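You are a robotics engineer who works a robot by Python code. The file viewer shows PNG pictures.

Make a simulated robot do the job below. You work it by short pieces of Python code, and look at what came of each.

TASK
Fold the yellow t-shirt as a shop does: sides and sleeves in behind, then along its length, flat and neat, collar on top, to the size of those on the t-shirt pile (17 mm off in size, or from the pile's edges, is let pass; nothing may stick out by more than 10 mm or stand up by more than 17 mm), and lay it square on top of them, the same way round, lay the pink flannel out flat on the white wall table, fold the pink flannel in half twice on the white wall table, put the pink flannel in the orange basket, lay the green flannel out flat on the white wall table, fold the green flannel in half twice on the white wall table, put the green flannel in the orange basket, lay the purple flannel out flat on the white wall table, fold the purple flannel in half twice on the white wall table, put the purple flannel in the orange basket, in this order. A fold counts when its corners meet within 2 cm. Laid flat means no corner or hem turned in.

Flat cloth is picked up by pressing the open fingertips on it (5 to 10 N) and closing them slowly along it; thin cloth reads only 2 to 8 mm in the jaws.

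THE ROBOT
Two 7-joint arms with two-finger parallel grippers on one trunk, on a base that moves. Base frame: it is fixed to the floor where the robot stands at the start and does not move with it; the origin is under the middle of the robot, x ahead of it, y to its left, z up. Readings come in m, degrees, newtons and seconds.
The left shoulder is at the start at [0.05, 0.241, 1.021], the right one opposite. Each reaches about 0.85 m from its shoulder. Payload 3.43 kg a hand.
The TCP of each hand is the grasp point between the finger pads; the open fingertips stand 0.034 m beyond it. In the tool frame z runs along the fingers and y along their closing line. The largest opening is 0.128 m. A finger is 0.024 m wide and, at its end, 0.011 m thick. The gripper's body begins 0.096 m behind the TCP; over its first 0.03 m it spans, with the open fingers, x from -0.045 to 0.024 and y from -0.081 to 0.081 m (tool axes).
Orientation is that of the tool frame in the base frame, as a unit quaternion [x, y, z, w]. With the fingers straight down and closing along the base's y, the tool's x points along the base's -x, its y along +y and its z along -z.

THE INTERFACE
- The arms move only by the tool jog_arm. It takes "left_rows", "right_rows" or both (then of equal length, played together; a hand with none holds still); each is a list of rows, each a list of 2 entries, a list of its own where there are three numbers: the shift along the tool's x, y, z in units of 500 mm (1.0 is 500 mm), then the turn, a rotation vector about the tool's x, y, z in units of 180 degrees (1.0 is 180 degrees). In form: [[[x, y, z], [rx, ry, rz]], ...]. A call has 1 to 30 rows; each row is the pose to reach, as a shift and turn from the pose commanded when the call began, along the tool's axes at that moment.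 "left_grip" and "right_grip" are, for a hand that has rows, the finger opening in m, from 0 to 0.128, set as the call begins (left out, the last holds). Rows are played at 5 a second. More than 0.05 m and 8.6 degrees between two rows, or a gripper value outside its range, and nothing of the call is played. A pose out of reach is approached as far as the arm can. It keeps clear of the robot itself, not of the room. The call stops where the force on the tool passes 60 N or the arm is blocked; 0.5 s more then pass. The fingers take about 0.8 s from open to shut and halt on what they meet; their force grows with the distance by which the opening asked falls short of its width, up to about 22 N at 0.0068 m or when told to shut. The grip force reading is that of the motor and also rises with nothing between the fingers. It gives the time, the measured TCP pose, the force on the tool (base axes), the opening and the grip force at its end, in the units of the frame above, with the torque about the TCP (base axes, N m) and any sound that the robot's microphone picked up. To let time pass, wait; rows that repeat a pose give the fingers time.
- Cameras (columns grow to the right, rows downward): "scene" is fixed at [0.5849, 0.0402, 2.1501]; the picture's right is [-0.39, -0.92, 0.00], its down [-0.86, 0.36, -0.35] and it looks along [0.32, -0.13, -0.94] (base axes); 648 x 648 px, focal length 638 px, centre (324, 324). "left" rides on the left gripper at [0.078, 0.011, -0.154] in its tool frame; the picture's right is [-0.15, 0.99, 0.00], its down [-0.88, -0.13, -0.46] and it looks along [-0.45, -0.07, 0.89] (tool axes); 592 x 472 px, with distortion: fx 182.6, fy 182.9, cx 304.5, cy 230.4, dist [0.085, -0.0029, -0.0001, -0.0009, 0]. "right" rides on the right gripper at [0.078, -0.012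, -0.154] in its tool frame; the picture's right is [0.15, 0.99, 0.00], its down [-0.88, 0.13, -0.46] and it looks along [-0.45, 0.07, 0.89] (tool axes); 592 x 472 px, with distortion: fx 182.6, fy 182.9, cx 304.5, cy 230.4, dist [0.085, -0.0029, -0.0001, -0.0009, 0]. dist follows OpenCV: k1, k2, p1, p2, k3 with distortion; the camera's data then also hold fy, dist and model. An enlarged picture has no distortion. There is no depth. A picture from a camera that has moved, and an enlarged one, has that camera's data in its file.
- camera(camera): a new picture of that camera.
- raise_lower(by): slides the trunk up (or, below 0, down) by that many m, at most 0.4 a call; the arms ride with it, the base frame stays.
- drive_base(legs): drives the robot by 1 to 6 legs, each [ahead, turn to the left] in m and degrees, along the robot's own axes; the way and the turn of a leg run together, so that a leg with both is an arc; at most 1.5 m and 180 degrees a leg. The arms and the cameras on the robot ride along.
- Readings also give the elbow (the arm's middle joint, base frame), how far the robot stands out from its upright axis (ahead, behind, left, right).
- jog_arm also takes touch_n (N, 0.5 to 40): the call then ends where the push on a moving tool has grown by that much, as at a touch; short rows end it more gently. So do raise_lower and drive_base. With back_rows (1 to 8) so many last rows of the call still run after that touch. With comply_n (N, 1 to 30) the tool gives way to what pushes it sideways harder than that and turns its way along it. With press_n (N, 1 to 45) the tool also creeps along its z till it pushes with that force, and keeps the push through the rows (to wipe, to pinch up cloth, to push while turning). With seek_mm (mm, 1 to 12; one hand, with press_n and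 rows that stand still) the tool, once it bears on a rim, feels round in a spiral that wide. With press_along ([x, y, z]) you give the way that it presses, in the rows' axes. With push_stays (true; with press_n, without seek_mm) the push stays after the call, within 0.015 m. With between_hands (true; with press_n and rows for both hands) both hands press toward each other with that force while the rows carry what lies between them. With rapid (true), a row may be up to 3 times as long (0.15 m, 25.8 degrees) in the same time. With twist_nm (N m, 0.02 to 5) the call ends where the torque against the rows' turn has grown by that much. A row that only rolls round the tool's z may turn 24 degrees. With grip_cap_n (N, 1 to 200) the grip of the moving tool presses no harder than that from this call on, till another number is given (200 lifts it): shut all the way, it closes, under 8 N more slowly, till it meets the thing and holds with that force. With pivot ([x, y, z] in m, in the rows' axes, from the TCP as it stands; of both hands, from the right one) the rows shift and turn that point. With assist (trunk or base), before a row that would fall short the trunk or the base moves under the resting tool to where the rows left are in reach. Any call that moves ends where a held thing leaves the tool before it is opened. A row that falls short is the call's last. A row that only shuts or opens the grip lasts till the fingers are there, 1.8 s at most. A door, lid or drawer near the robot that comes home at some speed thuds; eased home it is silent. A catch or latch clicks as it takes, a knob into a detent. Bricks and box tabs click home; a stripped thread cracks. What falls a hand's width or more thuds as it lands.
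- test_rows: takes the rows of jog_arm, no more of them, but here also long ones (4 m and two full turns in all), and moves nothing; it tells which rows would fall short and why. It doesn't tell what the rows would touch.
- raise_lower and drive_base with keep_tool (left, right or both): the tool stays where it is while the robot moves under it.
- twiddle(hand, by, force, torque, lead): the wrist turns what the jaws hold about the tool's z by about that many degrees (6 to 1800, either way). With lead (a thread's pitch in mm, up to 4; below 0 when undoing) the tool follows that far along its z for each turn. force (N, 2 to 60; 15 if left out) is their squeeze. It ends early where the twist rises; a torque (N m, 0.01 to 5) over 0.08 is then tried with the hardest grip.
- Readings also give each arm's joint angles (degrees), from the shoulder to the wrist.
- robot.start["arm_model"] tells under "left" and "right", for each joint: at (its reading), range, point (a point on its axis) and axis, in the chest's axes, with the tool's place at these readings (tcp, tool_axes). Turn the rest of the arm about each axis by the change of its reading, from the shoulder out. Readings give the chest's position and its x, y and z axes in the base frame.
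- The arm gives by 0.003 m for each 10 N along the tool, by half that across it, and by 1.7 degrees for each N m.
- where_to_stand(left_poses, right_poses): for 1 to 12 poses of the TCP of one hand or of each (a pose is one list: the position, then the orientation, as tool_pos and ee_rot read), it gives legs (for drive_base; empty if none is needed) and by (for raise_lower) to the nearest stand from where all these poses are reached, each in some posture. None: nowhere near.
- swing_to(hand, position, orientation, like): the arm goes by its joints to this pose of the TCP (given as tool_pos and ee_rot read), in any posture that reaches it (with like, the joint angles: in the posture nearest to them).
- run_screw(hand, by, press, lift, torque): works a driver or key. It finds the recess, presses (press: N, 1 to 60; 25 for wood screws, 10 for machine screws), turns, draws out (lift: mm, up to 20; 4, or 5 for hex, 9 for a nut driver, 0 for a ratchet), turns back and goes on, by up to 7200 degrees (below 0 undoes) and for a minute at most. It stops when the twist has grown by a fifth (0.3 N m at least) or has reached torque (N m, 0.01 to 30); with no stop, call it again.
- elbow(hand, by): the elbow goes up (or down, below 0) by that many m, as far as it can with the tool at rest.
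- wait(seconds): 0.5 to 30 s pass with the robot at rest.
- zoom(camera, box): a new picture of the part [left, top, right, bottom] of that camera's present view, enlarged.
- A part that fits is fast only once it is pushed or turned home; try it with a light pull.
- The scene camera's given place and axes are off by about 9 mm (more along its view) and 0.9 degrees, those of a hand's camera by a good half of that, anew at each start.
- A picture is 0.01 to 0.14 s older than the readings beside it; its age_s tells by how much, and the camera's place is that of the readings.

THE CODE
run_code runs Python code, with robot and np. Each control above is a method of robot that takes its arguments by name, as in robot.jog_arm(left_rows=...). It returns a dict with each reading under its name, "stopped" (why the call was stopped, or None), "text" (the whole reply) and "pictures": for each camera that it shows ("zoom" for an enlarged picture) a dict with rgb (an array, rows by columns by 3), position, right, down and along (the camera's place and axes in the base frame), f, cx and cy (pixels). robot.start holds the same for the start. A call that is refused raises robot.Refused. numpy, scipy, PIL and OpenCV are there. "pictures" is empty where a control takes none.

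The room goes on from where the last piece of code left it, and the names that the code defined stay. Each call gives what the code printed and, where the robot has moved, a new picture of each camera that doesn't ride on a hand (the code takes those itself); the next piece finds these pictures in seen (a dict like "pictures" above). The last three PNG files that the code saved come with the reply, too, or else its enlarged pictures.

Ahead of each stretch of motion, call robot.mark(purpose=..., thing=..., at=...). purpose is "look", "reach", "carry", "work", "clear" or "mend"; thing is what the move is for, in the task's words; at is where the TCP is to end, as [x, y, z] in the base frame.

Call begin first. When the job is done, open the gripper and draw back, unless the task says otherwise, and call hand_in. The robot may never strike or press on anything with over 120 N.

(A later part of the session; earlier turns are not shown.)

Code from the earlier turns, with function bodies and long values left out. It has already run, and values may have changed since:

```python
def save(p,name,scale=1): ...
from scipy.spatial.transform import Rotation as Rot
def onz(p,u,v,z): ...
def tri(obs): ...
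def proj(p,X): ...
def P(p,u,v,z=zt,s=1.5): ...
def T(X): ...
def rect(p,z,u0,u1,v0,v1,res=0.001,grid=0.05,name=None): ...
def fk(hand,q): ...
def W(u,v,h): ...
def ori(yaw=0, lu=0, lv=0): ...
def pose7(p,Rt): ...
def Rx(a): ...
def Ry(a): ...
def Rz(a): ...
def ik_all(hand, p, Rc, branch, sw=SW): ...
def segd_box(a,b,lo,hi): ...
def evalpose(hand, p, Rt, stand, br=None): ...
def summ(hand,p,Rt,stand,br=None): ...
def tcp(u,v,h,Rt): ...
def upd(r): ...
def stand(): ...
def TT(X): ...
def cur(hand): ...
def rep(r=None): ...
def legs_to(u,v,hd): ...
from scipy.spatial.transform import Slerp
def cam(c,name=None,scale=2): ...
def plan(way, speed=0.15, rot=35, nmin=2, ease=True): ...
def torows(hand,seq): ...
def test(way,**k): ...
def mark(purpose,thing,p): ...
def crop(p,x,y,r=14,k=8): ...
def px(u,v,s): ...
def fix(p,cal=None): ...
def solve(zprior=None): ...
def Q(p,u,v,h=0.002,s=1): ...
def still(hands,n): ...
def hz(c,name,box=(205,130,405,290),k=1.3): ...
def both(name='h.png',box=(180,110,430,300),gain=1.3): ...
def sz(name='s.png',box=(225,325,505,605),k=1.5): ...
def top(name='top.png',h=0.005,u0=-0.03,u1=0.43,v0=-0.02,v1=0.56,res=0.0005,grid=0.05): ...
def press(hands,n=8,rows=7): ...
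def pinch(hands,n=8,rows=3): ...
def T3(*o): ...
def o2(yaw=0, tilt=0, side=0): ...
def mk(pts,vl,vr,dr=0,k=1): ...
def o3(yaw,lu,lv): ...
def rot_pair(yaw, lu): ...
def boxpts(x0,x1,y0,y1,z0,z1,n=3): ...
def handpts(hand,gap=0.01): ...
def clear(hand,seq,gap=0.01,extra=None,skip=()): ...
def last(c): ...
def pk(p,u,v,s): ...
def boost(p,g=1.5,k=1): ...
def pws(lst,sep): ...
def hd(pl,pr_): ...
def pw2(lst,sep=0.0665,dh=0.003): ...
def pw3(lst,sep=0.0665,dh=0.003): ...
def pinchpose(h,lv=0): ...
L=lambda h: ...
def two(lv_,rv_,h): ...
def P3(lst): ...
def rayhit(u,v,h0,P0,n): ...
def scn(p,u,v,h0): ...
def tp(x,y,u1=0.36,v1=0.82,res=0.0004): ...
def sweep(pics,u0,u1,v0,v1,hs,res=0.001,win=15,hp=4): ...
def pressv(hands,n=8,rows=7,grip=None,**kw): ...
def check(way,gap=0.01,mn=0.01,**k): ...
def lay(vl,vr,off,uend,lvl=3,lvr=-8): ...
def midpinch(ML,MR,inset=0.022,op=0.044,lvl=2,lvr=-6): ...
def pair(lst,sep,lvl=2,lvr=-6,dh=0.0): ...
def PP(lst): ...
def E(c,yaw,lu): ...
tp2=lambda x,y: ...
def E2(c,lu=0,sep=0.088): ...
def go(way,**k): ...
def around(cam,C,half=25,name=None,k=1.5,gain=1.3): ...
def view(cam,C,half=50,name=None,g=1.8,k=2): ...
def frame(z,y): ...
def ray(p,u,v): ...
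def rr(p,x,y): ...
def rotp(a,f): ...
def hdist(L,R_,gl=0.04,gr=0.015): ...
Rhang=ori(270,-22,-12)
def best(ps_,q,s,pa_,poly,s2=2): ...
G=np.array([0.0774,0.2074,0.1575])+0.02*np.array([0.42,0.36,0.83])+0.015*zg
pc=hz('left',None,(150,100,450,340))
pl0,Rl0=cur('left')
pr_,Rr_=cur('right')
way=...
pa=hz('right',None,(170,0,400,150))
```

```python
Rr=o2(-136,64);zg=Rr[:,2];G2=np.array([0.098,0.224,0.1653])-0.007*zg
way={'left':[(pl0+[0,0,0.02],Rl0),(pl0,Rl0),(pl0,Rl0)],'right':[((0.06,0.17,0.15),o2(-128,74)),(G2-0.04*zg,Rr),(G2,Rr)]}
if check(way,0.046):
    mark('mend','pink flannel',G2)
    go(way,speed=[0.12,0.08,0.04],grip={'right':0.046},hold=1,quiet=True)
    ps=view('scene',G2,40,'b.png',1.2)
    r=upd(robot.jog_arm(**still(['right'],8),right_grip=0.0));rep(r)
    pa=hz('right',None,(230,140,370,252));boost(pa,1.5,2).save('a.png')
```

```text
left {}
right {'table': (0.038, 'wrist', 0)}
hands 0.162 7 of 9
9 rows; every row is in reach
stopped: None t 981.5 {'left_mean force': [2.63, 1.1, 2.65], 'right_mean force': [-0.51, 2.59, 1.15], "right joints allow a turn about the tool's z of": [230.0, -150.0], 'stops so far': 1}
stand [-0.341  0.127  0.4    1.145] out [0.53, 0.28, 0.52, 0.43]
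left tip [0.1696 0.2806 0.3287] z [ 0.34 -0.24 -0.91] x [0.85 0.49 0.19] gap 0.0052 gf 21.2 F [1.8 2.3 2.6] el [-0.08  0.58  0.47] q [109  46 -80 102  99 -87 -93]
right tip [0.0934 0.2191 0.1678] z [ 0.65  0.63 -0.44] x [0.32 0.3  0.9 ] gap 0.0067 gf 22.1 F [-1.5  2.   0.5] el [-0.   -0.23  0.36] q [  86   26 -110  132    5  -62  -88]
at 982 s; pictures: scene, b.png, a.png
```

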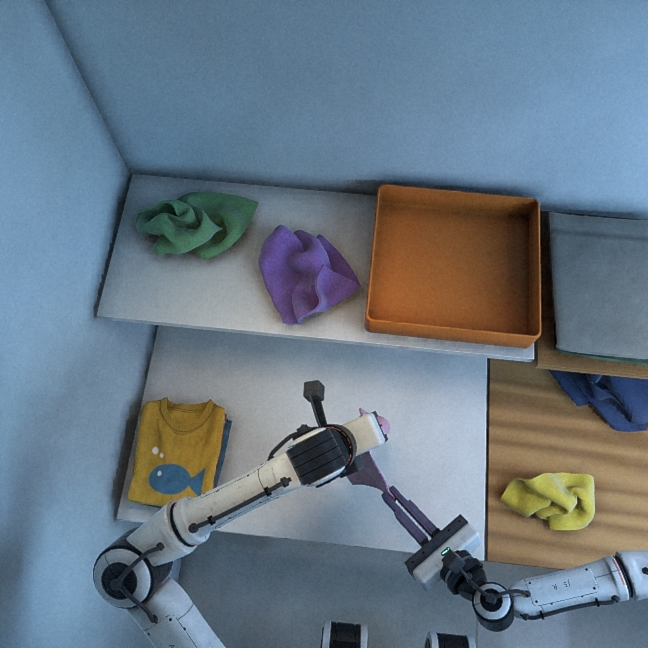

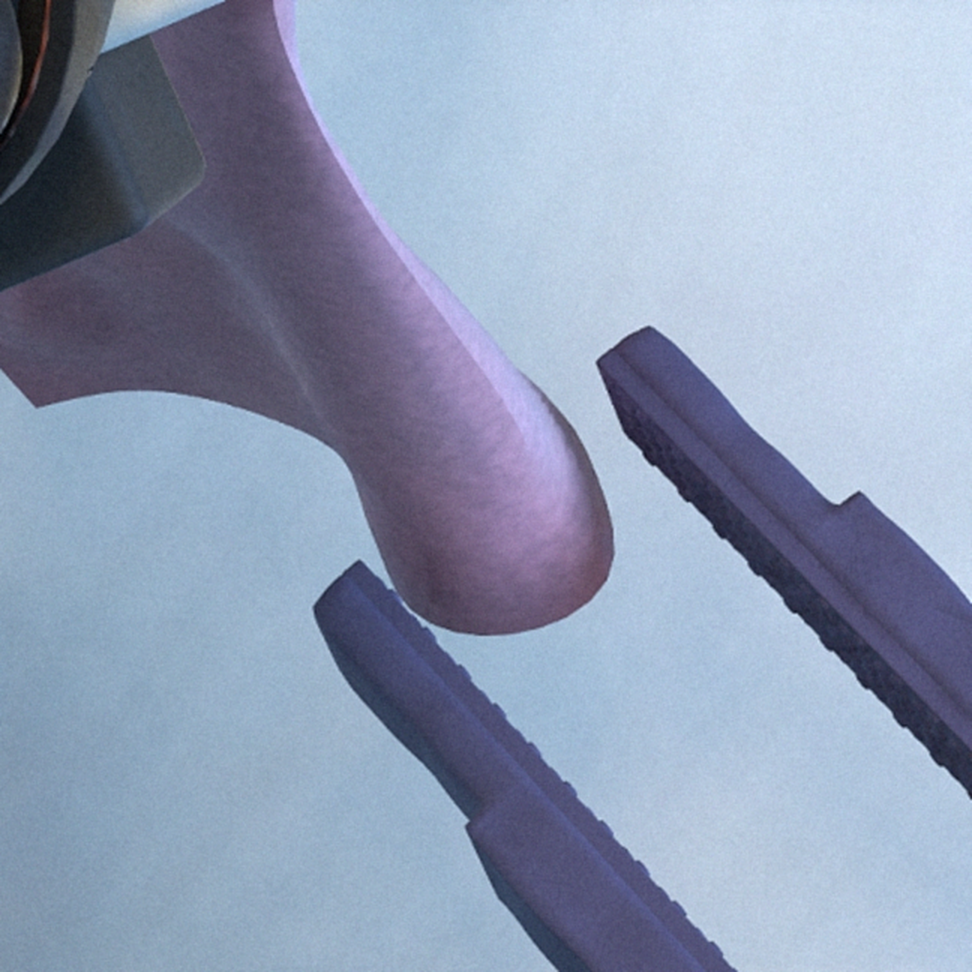

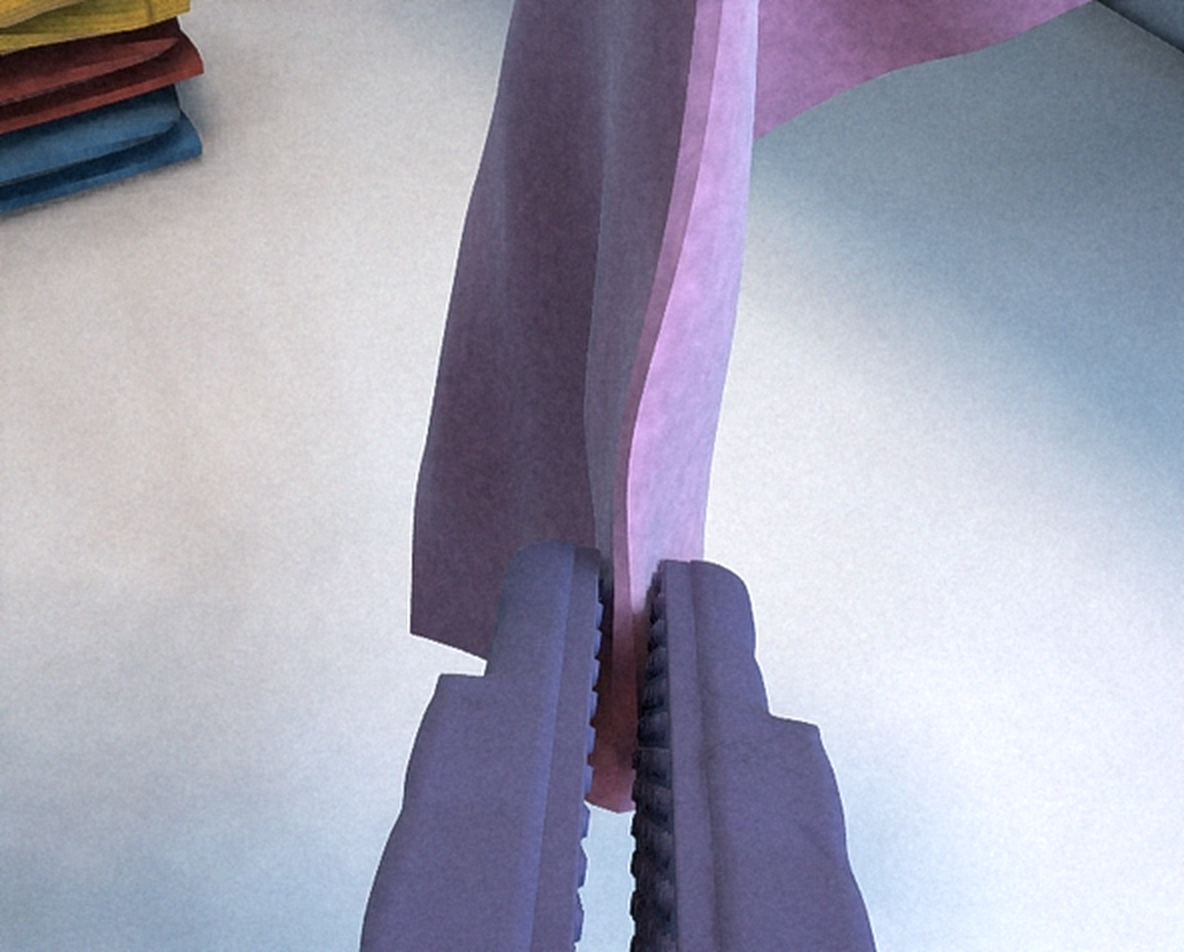

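```python
pl0,Rl0=cur('left');pr_,Rr_=cur('right')
we=pair([((0.03,0.225,0.16),0,0)],0.196)
(pl1,Rl1),(pr1,Rr1)=we['left'][0],we['right'][0]
def between(n=4,smax=0.196):
    L=[];R_=[]
    c0=(pl0+pr_)/2;c1=(pl1+pr1)/2;d0=pl0-pr_;d1=pl1-pr1
    for t in np.linspace(0,1,n+1)[1:]:
        d=(1-t)*d0+t*d1;d*=((1-t)*np.linalg.norm(d0)+t*np.linalg.norm(d1))/np.linalg.norm(d);c=(1-t)*c0+t*c1
        L.append((c+d/2,Slerp([0,1],Rot.from_matrix([Rl0,Rl1]))(t).as_matrix()));R_.append((c-d/2,Slerp([0,1],Rot.from_matrix([Rr_,Rr1]))(t).as_matrix()))
    return {'left':L,'right':R_}
way=between()
if check(way,0.006):
    mark('mend','pink flannel',pr1)
    go(way,speed=0.12,rot=35,hold=3)
    pc=view('left',(0.03,0.27,0.08),70,'c.png',1.4);pa=view('right',(0.03,0.17,0.08),90,'a.png',1.4);ps=view('scene',(0.03,0.225,0.1),70,'b.png',1.2)
```

```text
left {}
right {}
hands 0.075 12 of 13
13 rows; right hand would fall short: row 11, 12, 13 (row 11: joint 7 at its end (1 is at the shoulder); short by 0.004 m and 6.0 degrees; another posture of the arm reaches the last pose; with assist the robot looks for a place from which the rows are in reach)
*** NOT OK
at 982 s; pictures: scene
```

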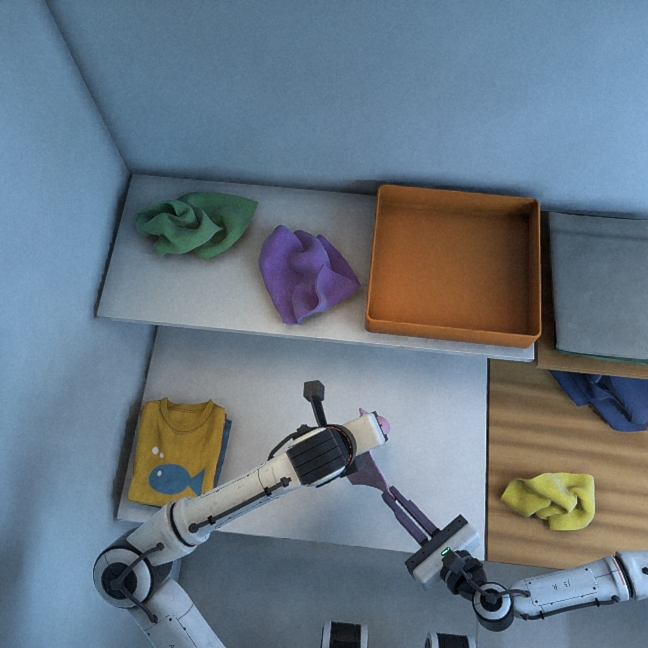

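```python
def keep(pl,pr,s):
    pl=np.array(pl,float);pr=np.array(pr,float);d=pl-pr;return pr+d*s/np.linalg.norm(d)
rs=[((0.095,0.17,0.168),o2(-112,68)),((0.095,0.125,0.168),o2(-90,66)),((0.06,0.125,0.165),ori(-90,0,-35)),(pr1,Rr1)]
ls=[(keep((0.14,0.28,0.315),rs[0][0],0.19),Rz(np.radians(-40))@Rhang),(keep((0.11,0.27,0.29),rs[1][0],0.192),Rz(np.radians(-15))@Rhang),(keep((0.06,0.31,0.22),rs[2][0],0.194),ori(270,-10,-5)),(pl1,Rl1)]
way={'left':ls,'right':rs}
if check(way,0.006):
    mark('mend','pink flannel',pr1)
    go(way,speed=0.12,rot=35,hold=3)
    pc=view('left',(0.03,0.27,0.08),70,'c.png',1.4);pa=view('right',(0.03,0.17,0.08),90,'a.png',1.4);ps=view('scene',(0.03,0.225,0.1),70,'b.png',1.2)
```

```text
left {}
right {}
hands 0.075 17 of 18
18 rows; every row is in reach
stopped: None t 985.8 {'left_mean force': [3.22, 1.07, 3.48], 'right_mean force': [-0.05, 1.46, 1.49], "left joints allow a turn about the tool's z of": [150.0, -190.0], "right joints allow a turn about the tool's z of": [220.0, -170.0], 'stops so far': 1}
stand [-0.341  0.127  0.4    1.145] out [0.44, 0.28, 0.54, 0.3]
left tip [0.03   0.3228 0.1609] z [-0.   -0.03 -1.  ] x [-0.    1.   -0.03] gap 0.0052 gf 22.5 F [2.2 3.  3.7] el [-0.09  0.61  0.42] q [101  53 -94 122  99 -89 -21]
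right tip [0.0306 0.1271 0.1603] z [ 0.    0.1  -0.99] x [-0.    0.99  0.1 ] gap 0.0059 gf 22.1 F [0.1 1.2 1.8] el [-0.11 -0.07  0.64] q [ 147   -6 -143  109  -17   38  -42]
at 986 s; pictures: scene, c.png, a.png, b.png
```

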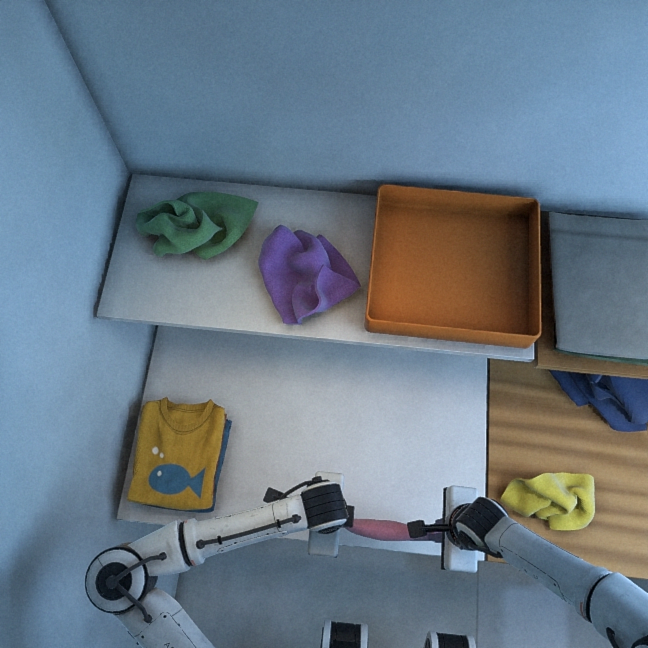

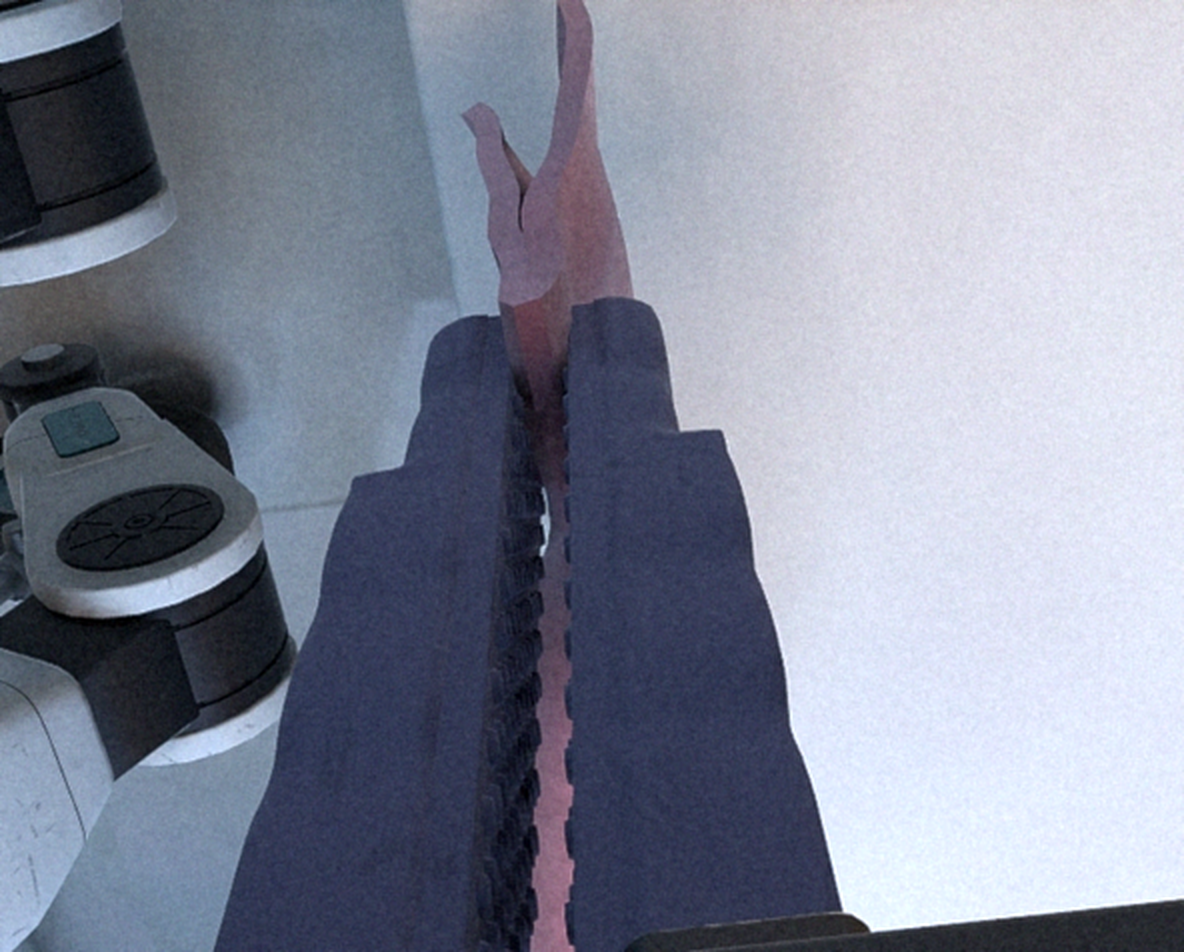

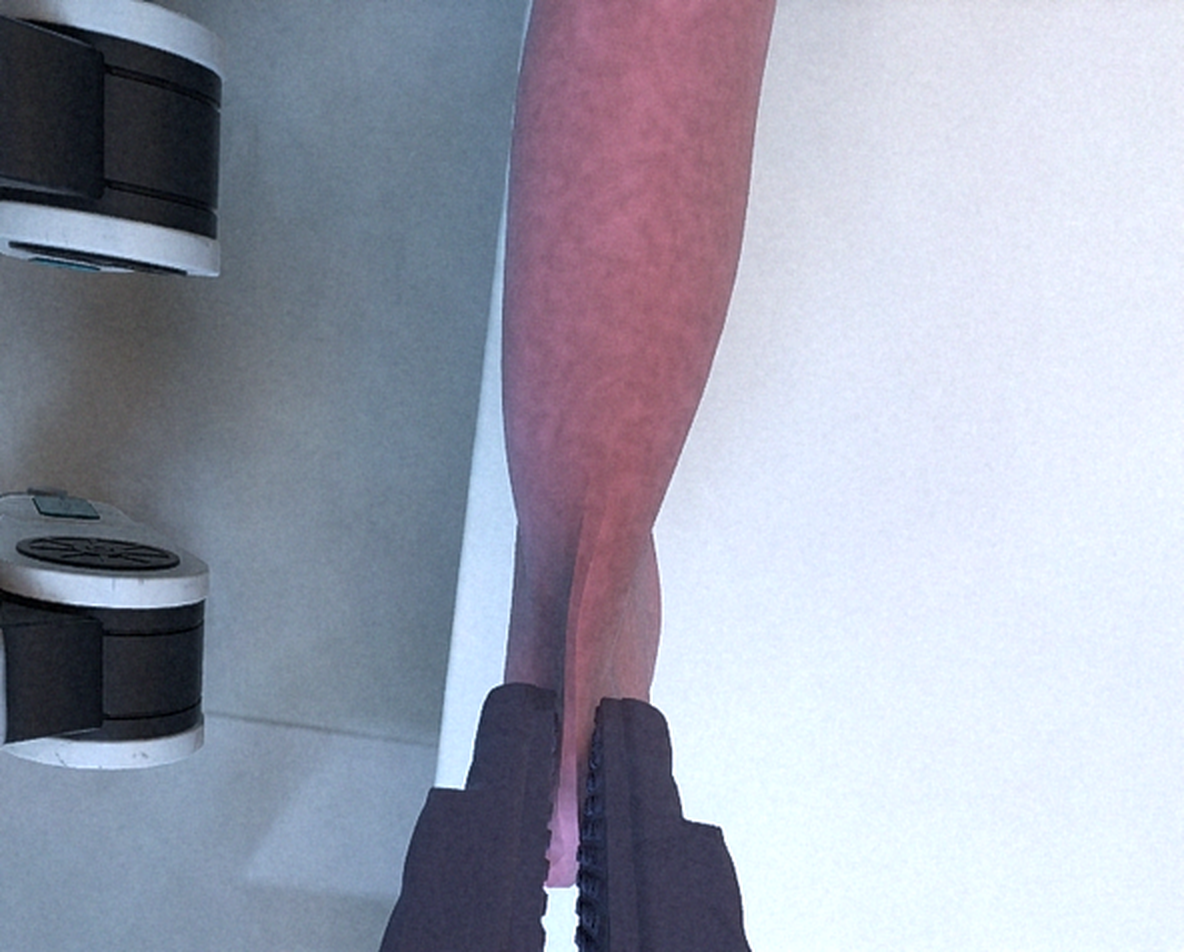

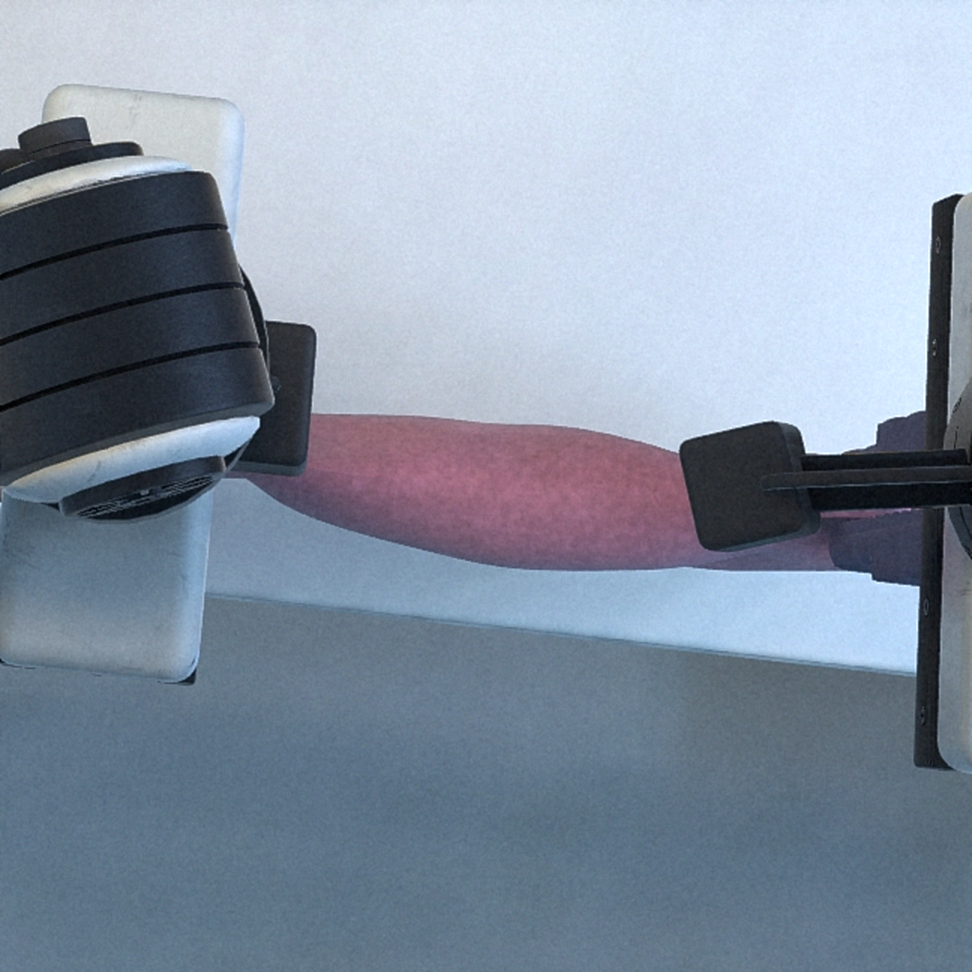

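```python
cv=0.225
way=pair([((-0.02,cv,0.15),0,0),((-0.042,cv,0.11),0,0),((-0.036,cv,0.066),0,0),((0.015,cv,0.05),0,0),((0.08,cv,0.033),0,4),((0.15,cv,0.019),0,12)],0.198)
if check(way,0.006):
    mark('work','pink flannel',(0.15,cv-0.1,0.019))
    go(way,speed=[0.12,0.1,0.08,0.1,0.1,0.08],hold=1)
    ps=view('scene',(0.10,0.225,0.01),80,'b.png',1.2);pc=view('left',(0.08,0.3,0.01),70,'c.png',1.4);pa=view('right',(0.08,0.15,0.01),90,'a.png',1.4)
```

```text
left {}
right {}
hands 0.075 0 of 14
14 rows; every row is in reach
stopped: None t 993.0 {"left joints allow a turn about the tool's z of": [120.0, -220.0], "right joints allow a turn about the tool's z of": [220.0, -130.0], 'stops so far': 1}
stand [-0.341  0.127  0.4    1.145] out [0.6, 0.28, 0.45, 0.33]
left tip [0.15   0.3237 0.0192] z [-0.2  -0.03 -0.98] x [-0.01  1.   -0.03] gap 0.0052 gf 21.7 F [0.  2.  3.8] el [-0.02  0.52  0.36] q [  84   31 -100   74   98  -83  -48]
right tip [0.1511 0.1264 0.0189] z [-0.2   0.1  -0.97] x [0.02 0.99 0.1 ] gap 0.005 gf 21.9 F [0.7 2.4 1.1] el [ 0.02 -0.12  0.36] q [  86    6 -105   60  -73   77  -39]
at 993 s; pictures: scene, b.png, c.png, a.png
```

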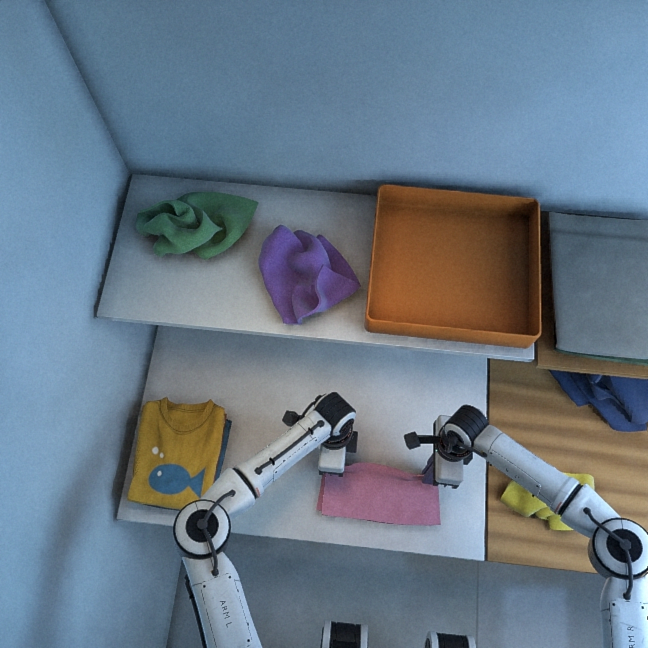

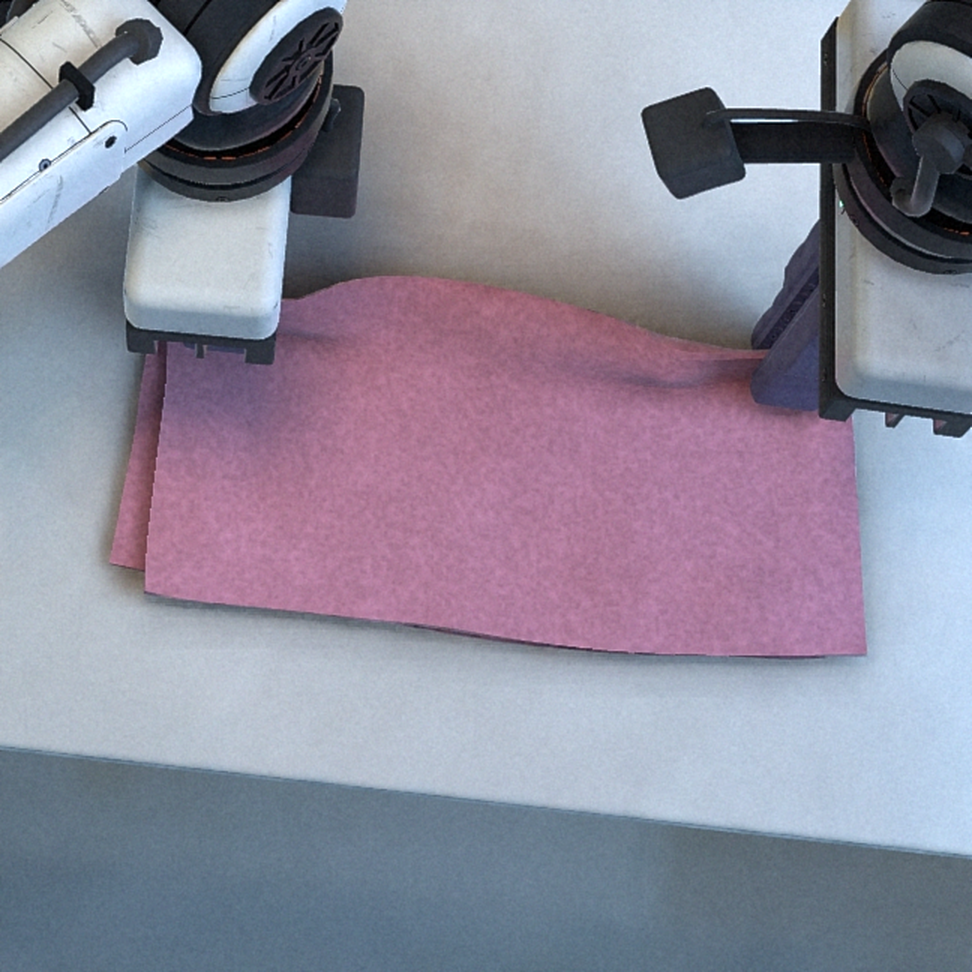

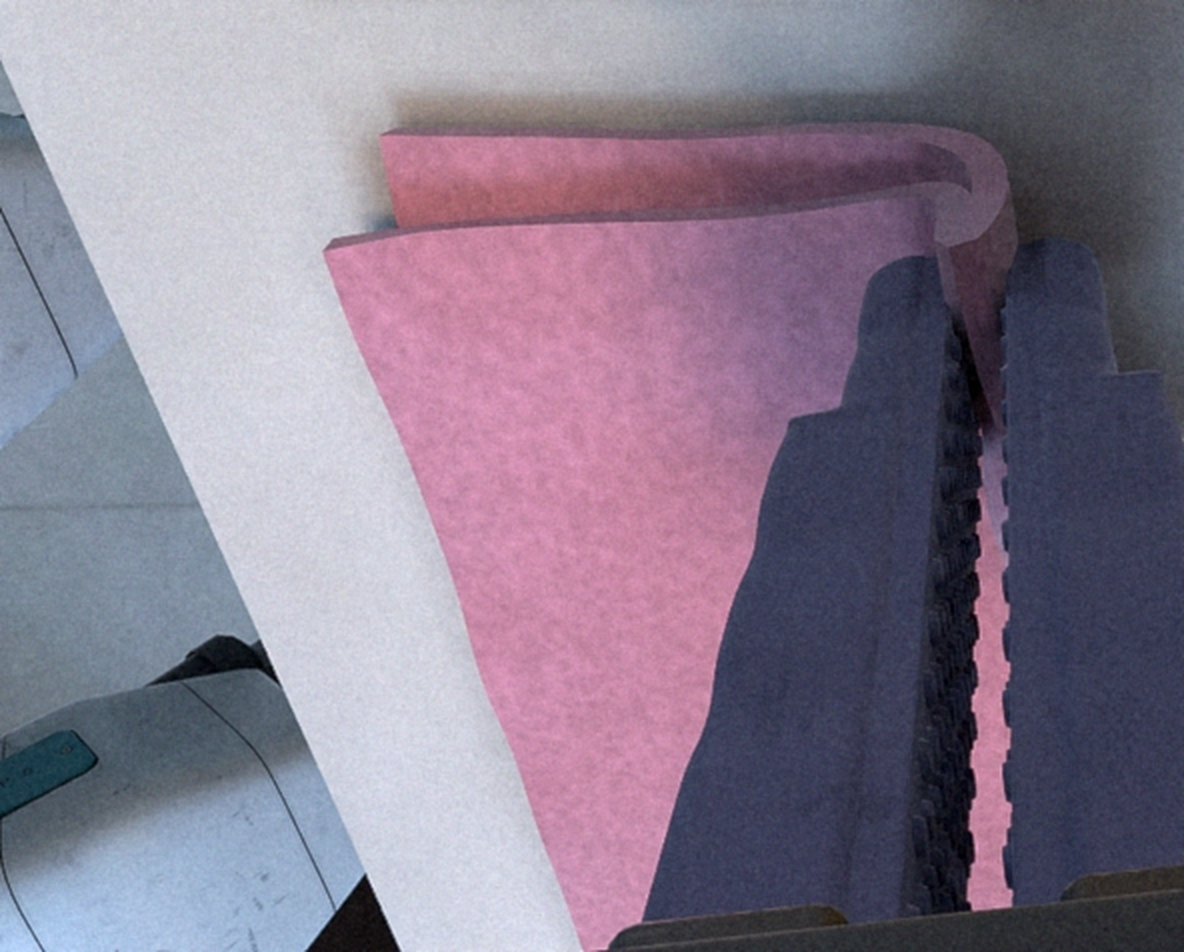

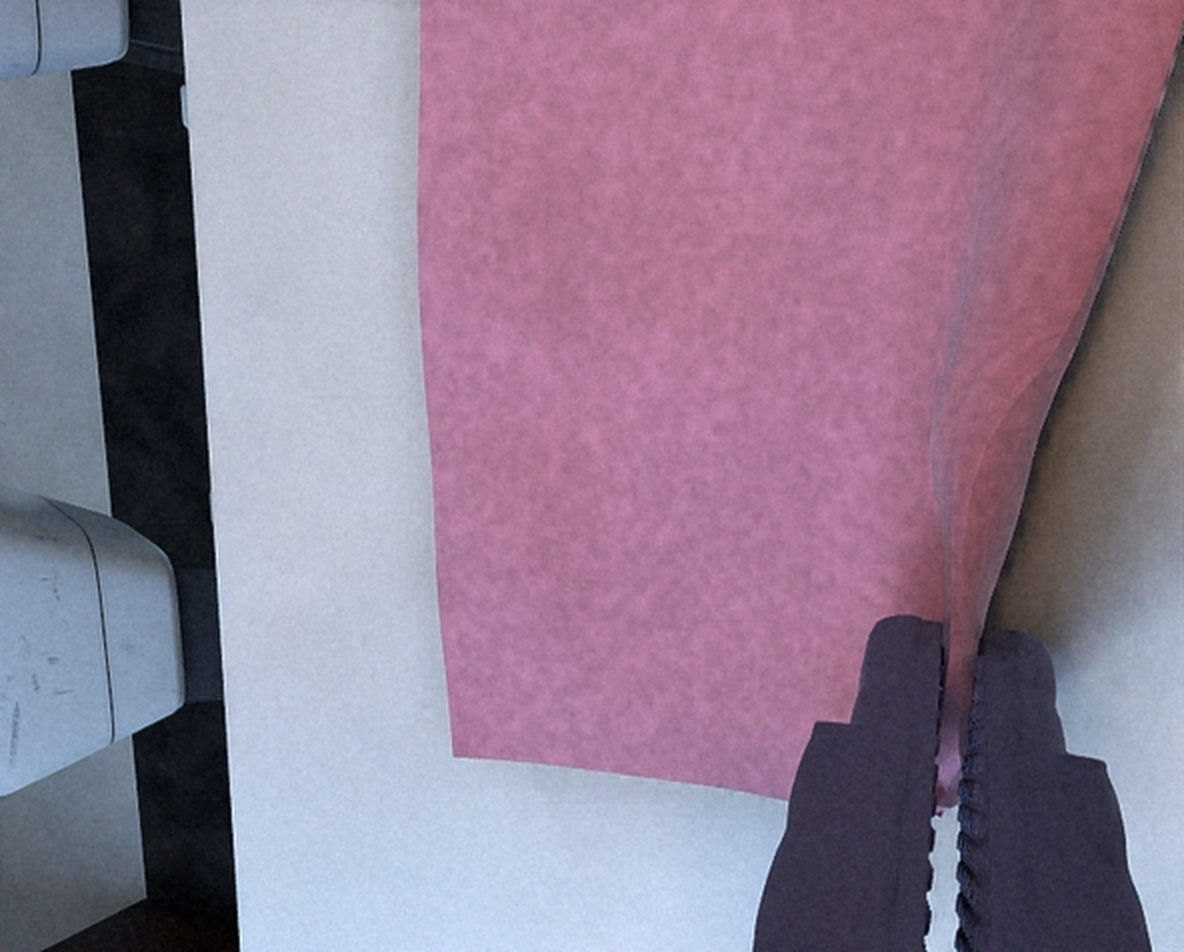

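```python
mark('clear','pink flannel',(0.17,0.12,0.07))
way=pair([((0.152,cv,0.02),0,12),((0.168,cv,0.032),0,10),((0.17,cv,0.07),0,4)],0.2)
go(way,speed=[0.005,0.05,0.1],grip={'left':0.04,'right':0.04},hold=1,quiet=True)
ps=view('scene',(0.11,0.225,0.01),80,'b.png',1.2);pc=view('left',(0.11,0.33,0.01),62,'c.png',1.4);pa=view('right',(0.11,0.12,0.01),70,'a.png',1.4)
```

```text
at 996 s; pictures: scene, b.png, c.png, a.png
```

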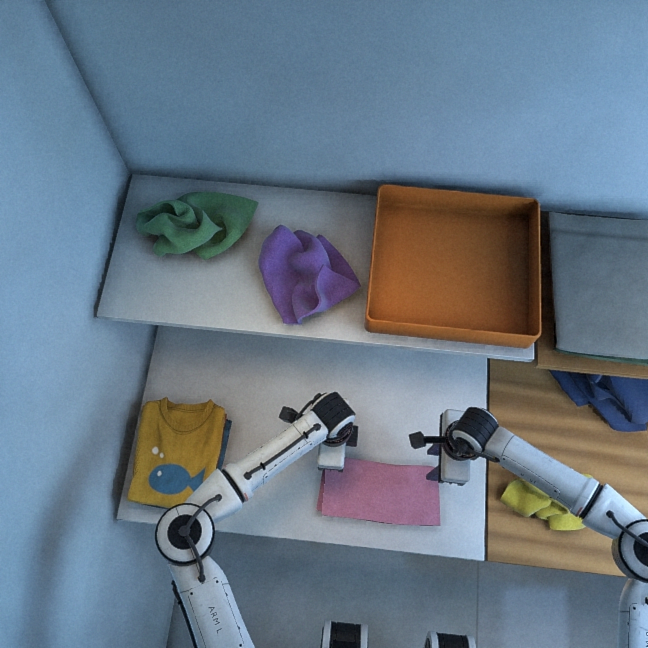

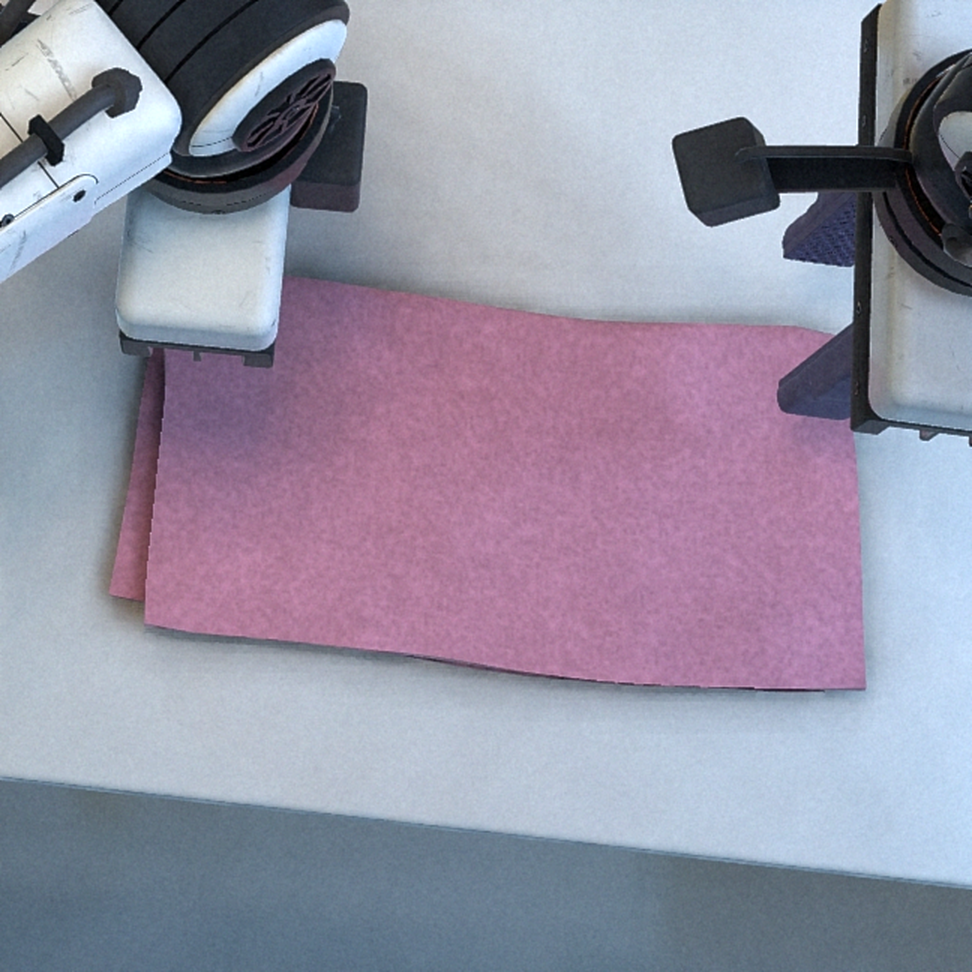

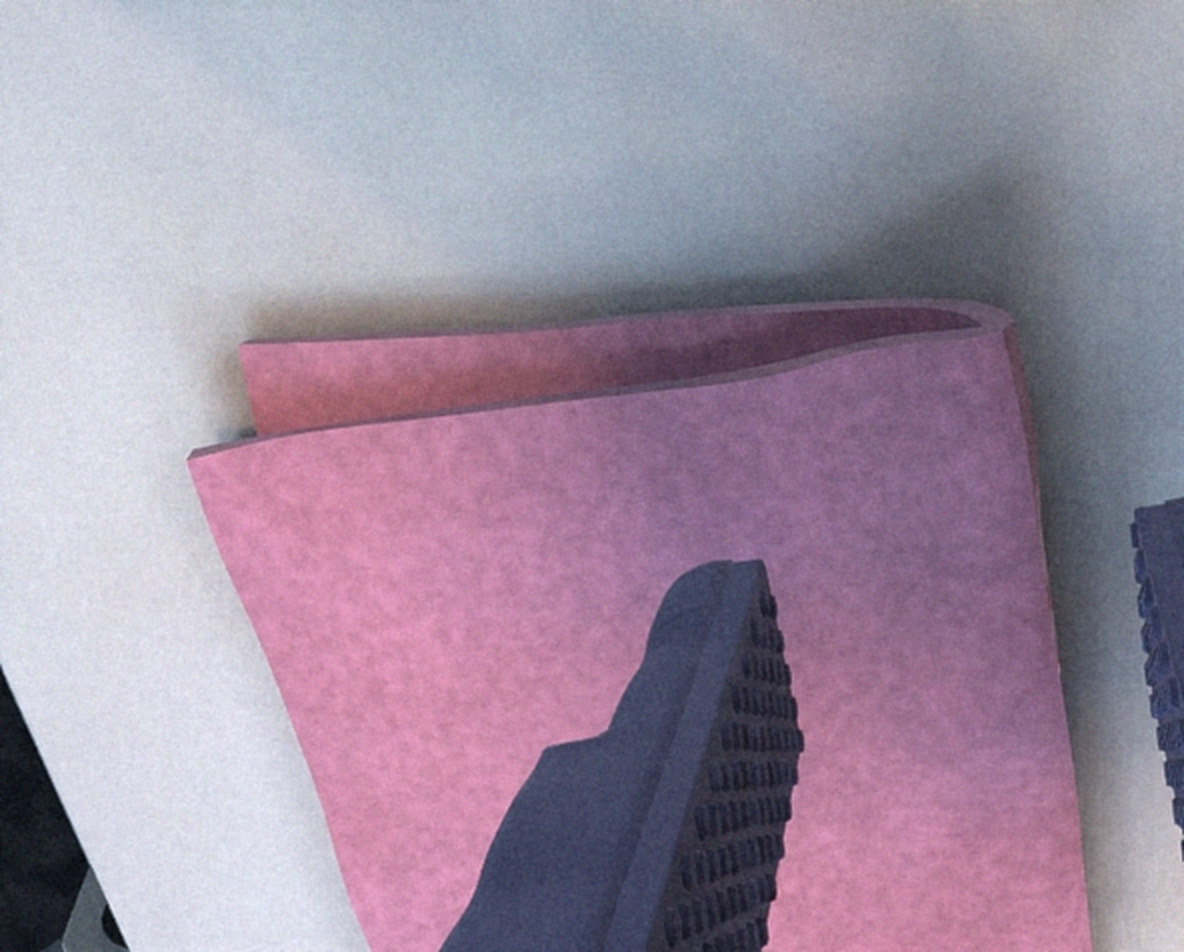

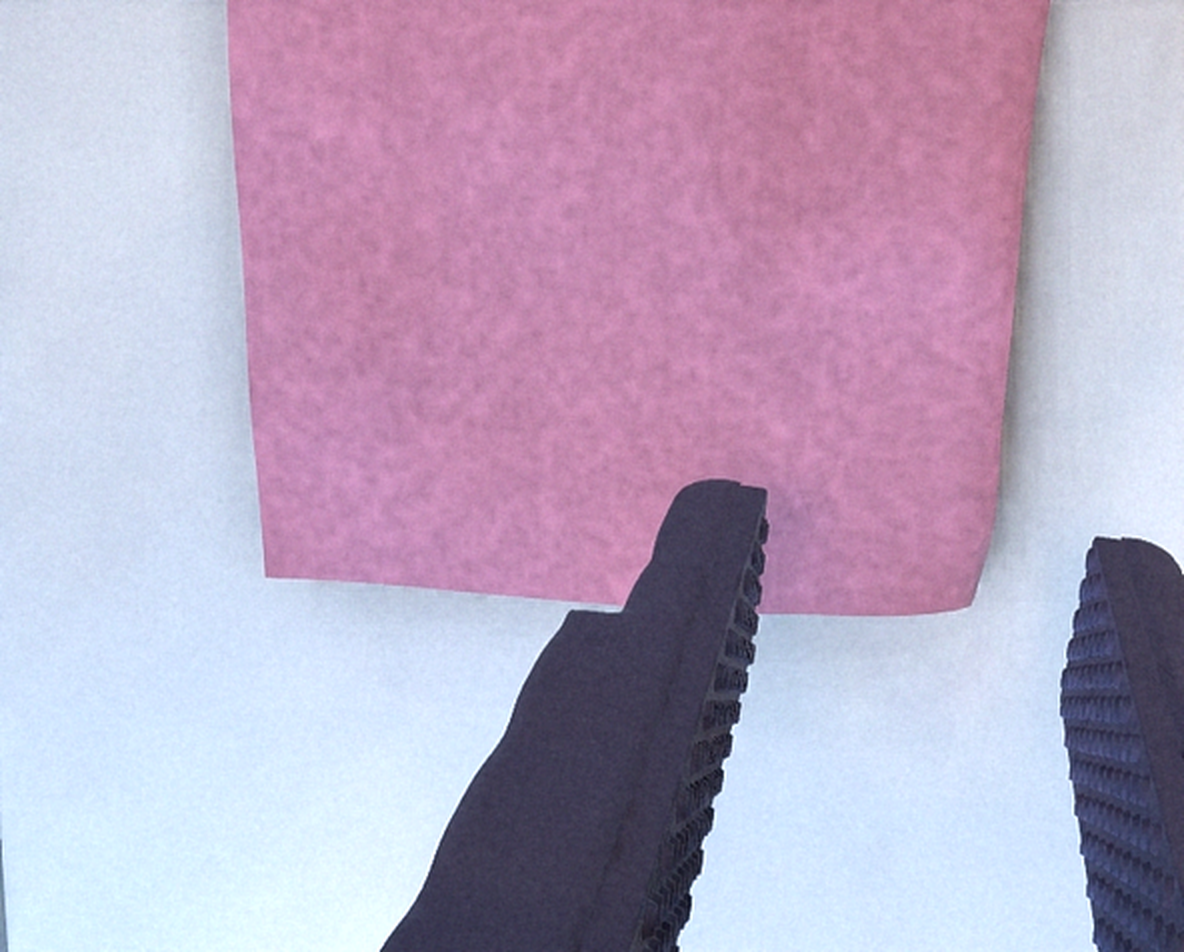

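```python
print('top NL',T3(pk(ps,145,624,1.5),pk(pc,187,459,2)))
print('bot NL',T3(pk(ps,109,594,1.5),pk(pc,240,346,2)))
print('top NR',T3(pk(ps,865,689,1.5),pk(pa,265,577,2)))
print('bot NR?',Q(ps,826,690,0.006,1.5))
print('fold L',Q(pc,1014,322,0.014,2),'fold R',Q(pa,970,606,0.014,2))
for x,y in((300,278),(450,298),(600,320),(790,326)): print(Q(ps,x,y,0.014,1.5))
pz=sz(None,(400,495,450,545));pz['who']='scene';boost(pz,1.5,1.5).save('b.png')
```

```text
top NL (array([0.0532, 0.3407, 0.0142]), [0.0001, 0.0001])
bot NL (array([0.0625, 0.354 , 0.0061]), [0.0, 0.0])
top NR (array([0.0578, 0.0949, 0.0151]), [0.0001, 0.0001])
bot NR? [0.0569 0.1066 0.006 ]
fold L [0.175  0.3459 0.014 ] fold R [0.1762 0.1095 0.014 ]
[0.1759 0.2987 0.014 ]
[0.1745 0.2454 0.014 ]
[0.1724 0.1923 0.014 ]
[0.1773 0.1258 0.014 ]
at 996 s; pictures: b.png
```

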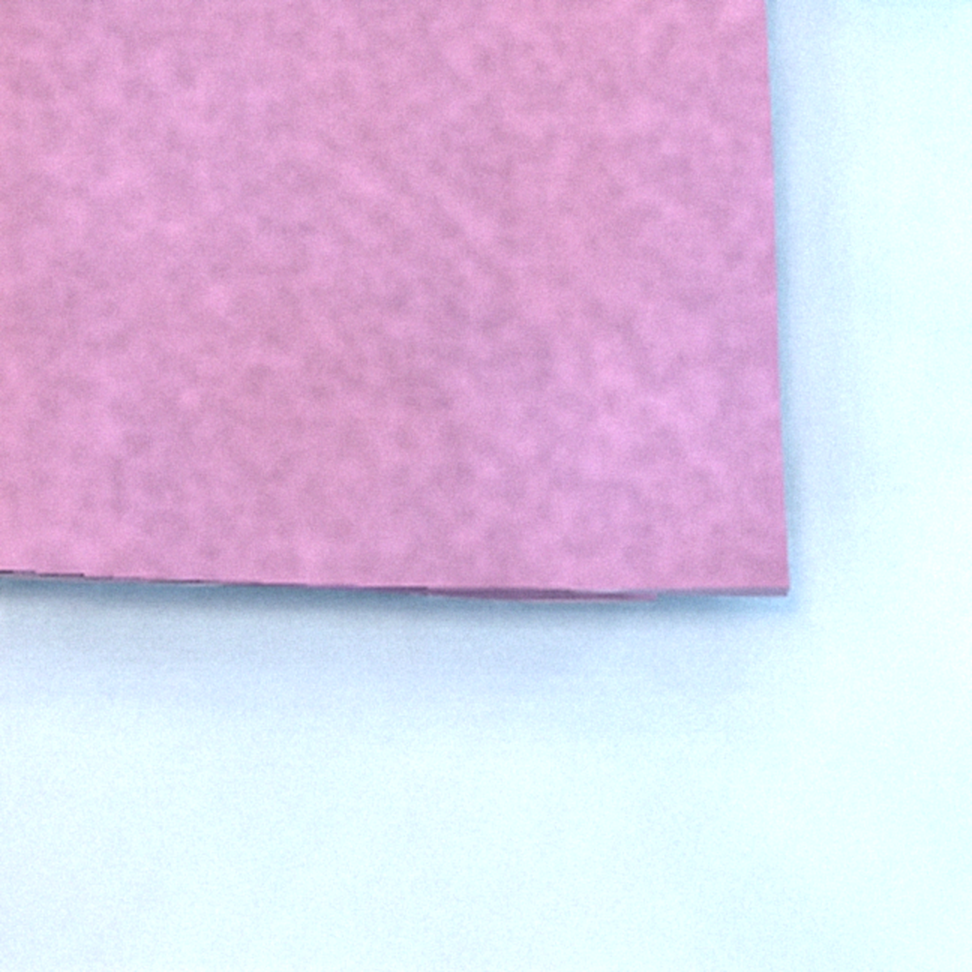

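```python
Rr=ori(-180,-12,0);Rl=ori(270,-6,0)
way={'right':[((0.16,0.16,0.06),ori(-140,-6,-3)),((0.16,0.178,0.04),Rr),((0.16,0.178,0.018),Rr)],
     'left':[((0.10,0.33,0.06),ori(270,-2,2)),((0.0455,0.326,0.035),Rl),((0.0455,0.326,0.013),Rl)]}
if check(way,0.05):
    mark('mend','pink flannel',(0.0455,0.345,0.007))
    go(way,speed=[0.14,0.12,0.05],rot=45,grip={'right':0.10,'left':0.002},quiet=True)
    r=upd(robot.jog_arm(**still(['left','right'],6),press_n=7));rep(r)
    pc=view('left',(0.08,0.335,0.01),50,'c.png',1.4)
```

```text
right {}
left {}
hands 0.022 15 of 16
16 rows; every row is in reach
stopped: None t 1001.2 {'left_mean force': [2.46, 1.1, 3.54], 'right_mean force': [-1.22, 1.88, 2.18], "left joints allow a turn about the tool's z of": [160.0, -190.0], "right joints allow a turn about the tool's z of": [90.0, -250.0], 'stops so far': 1}
stand [-0.341  0.127  0.4    1.146] out [0.56, 0.28, 0.53, 0.3]
left tip [0.0461 0.3258 0.008 ] z [ 0.11 -0.01 -0.99] x [ 0.    1.   -0.01] gap 0.0 gf 16.4 F [1.2 2.3 3.9] el [-0.08  0.6   0.36] q [  85   50 -108  122   70  -72  -14]
right tip [0.1612 0.1782 0.0116] z [ 0.2  -0.   -0.98] x [0.98 0.01 0.2 ] gap 0.1003 gf 0.0 F [-1.1  1.5  3.9] el [ 0.02 -0.08  0.4 ] q [  95   -2 -118   76  -91   62   81]
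at 1001 s; pictures: scene, c.png
```

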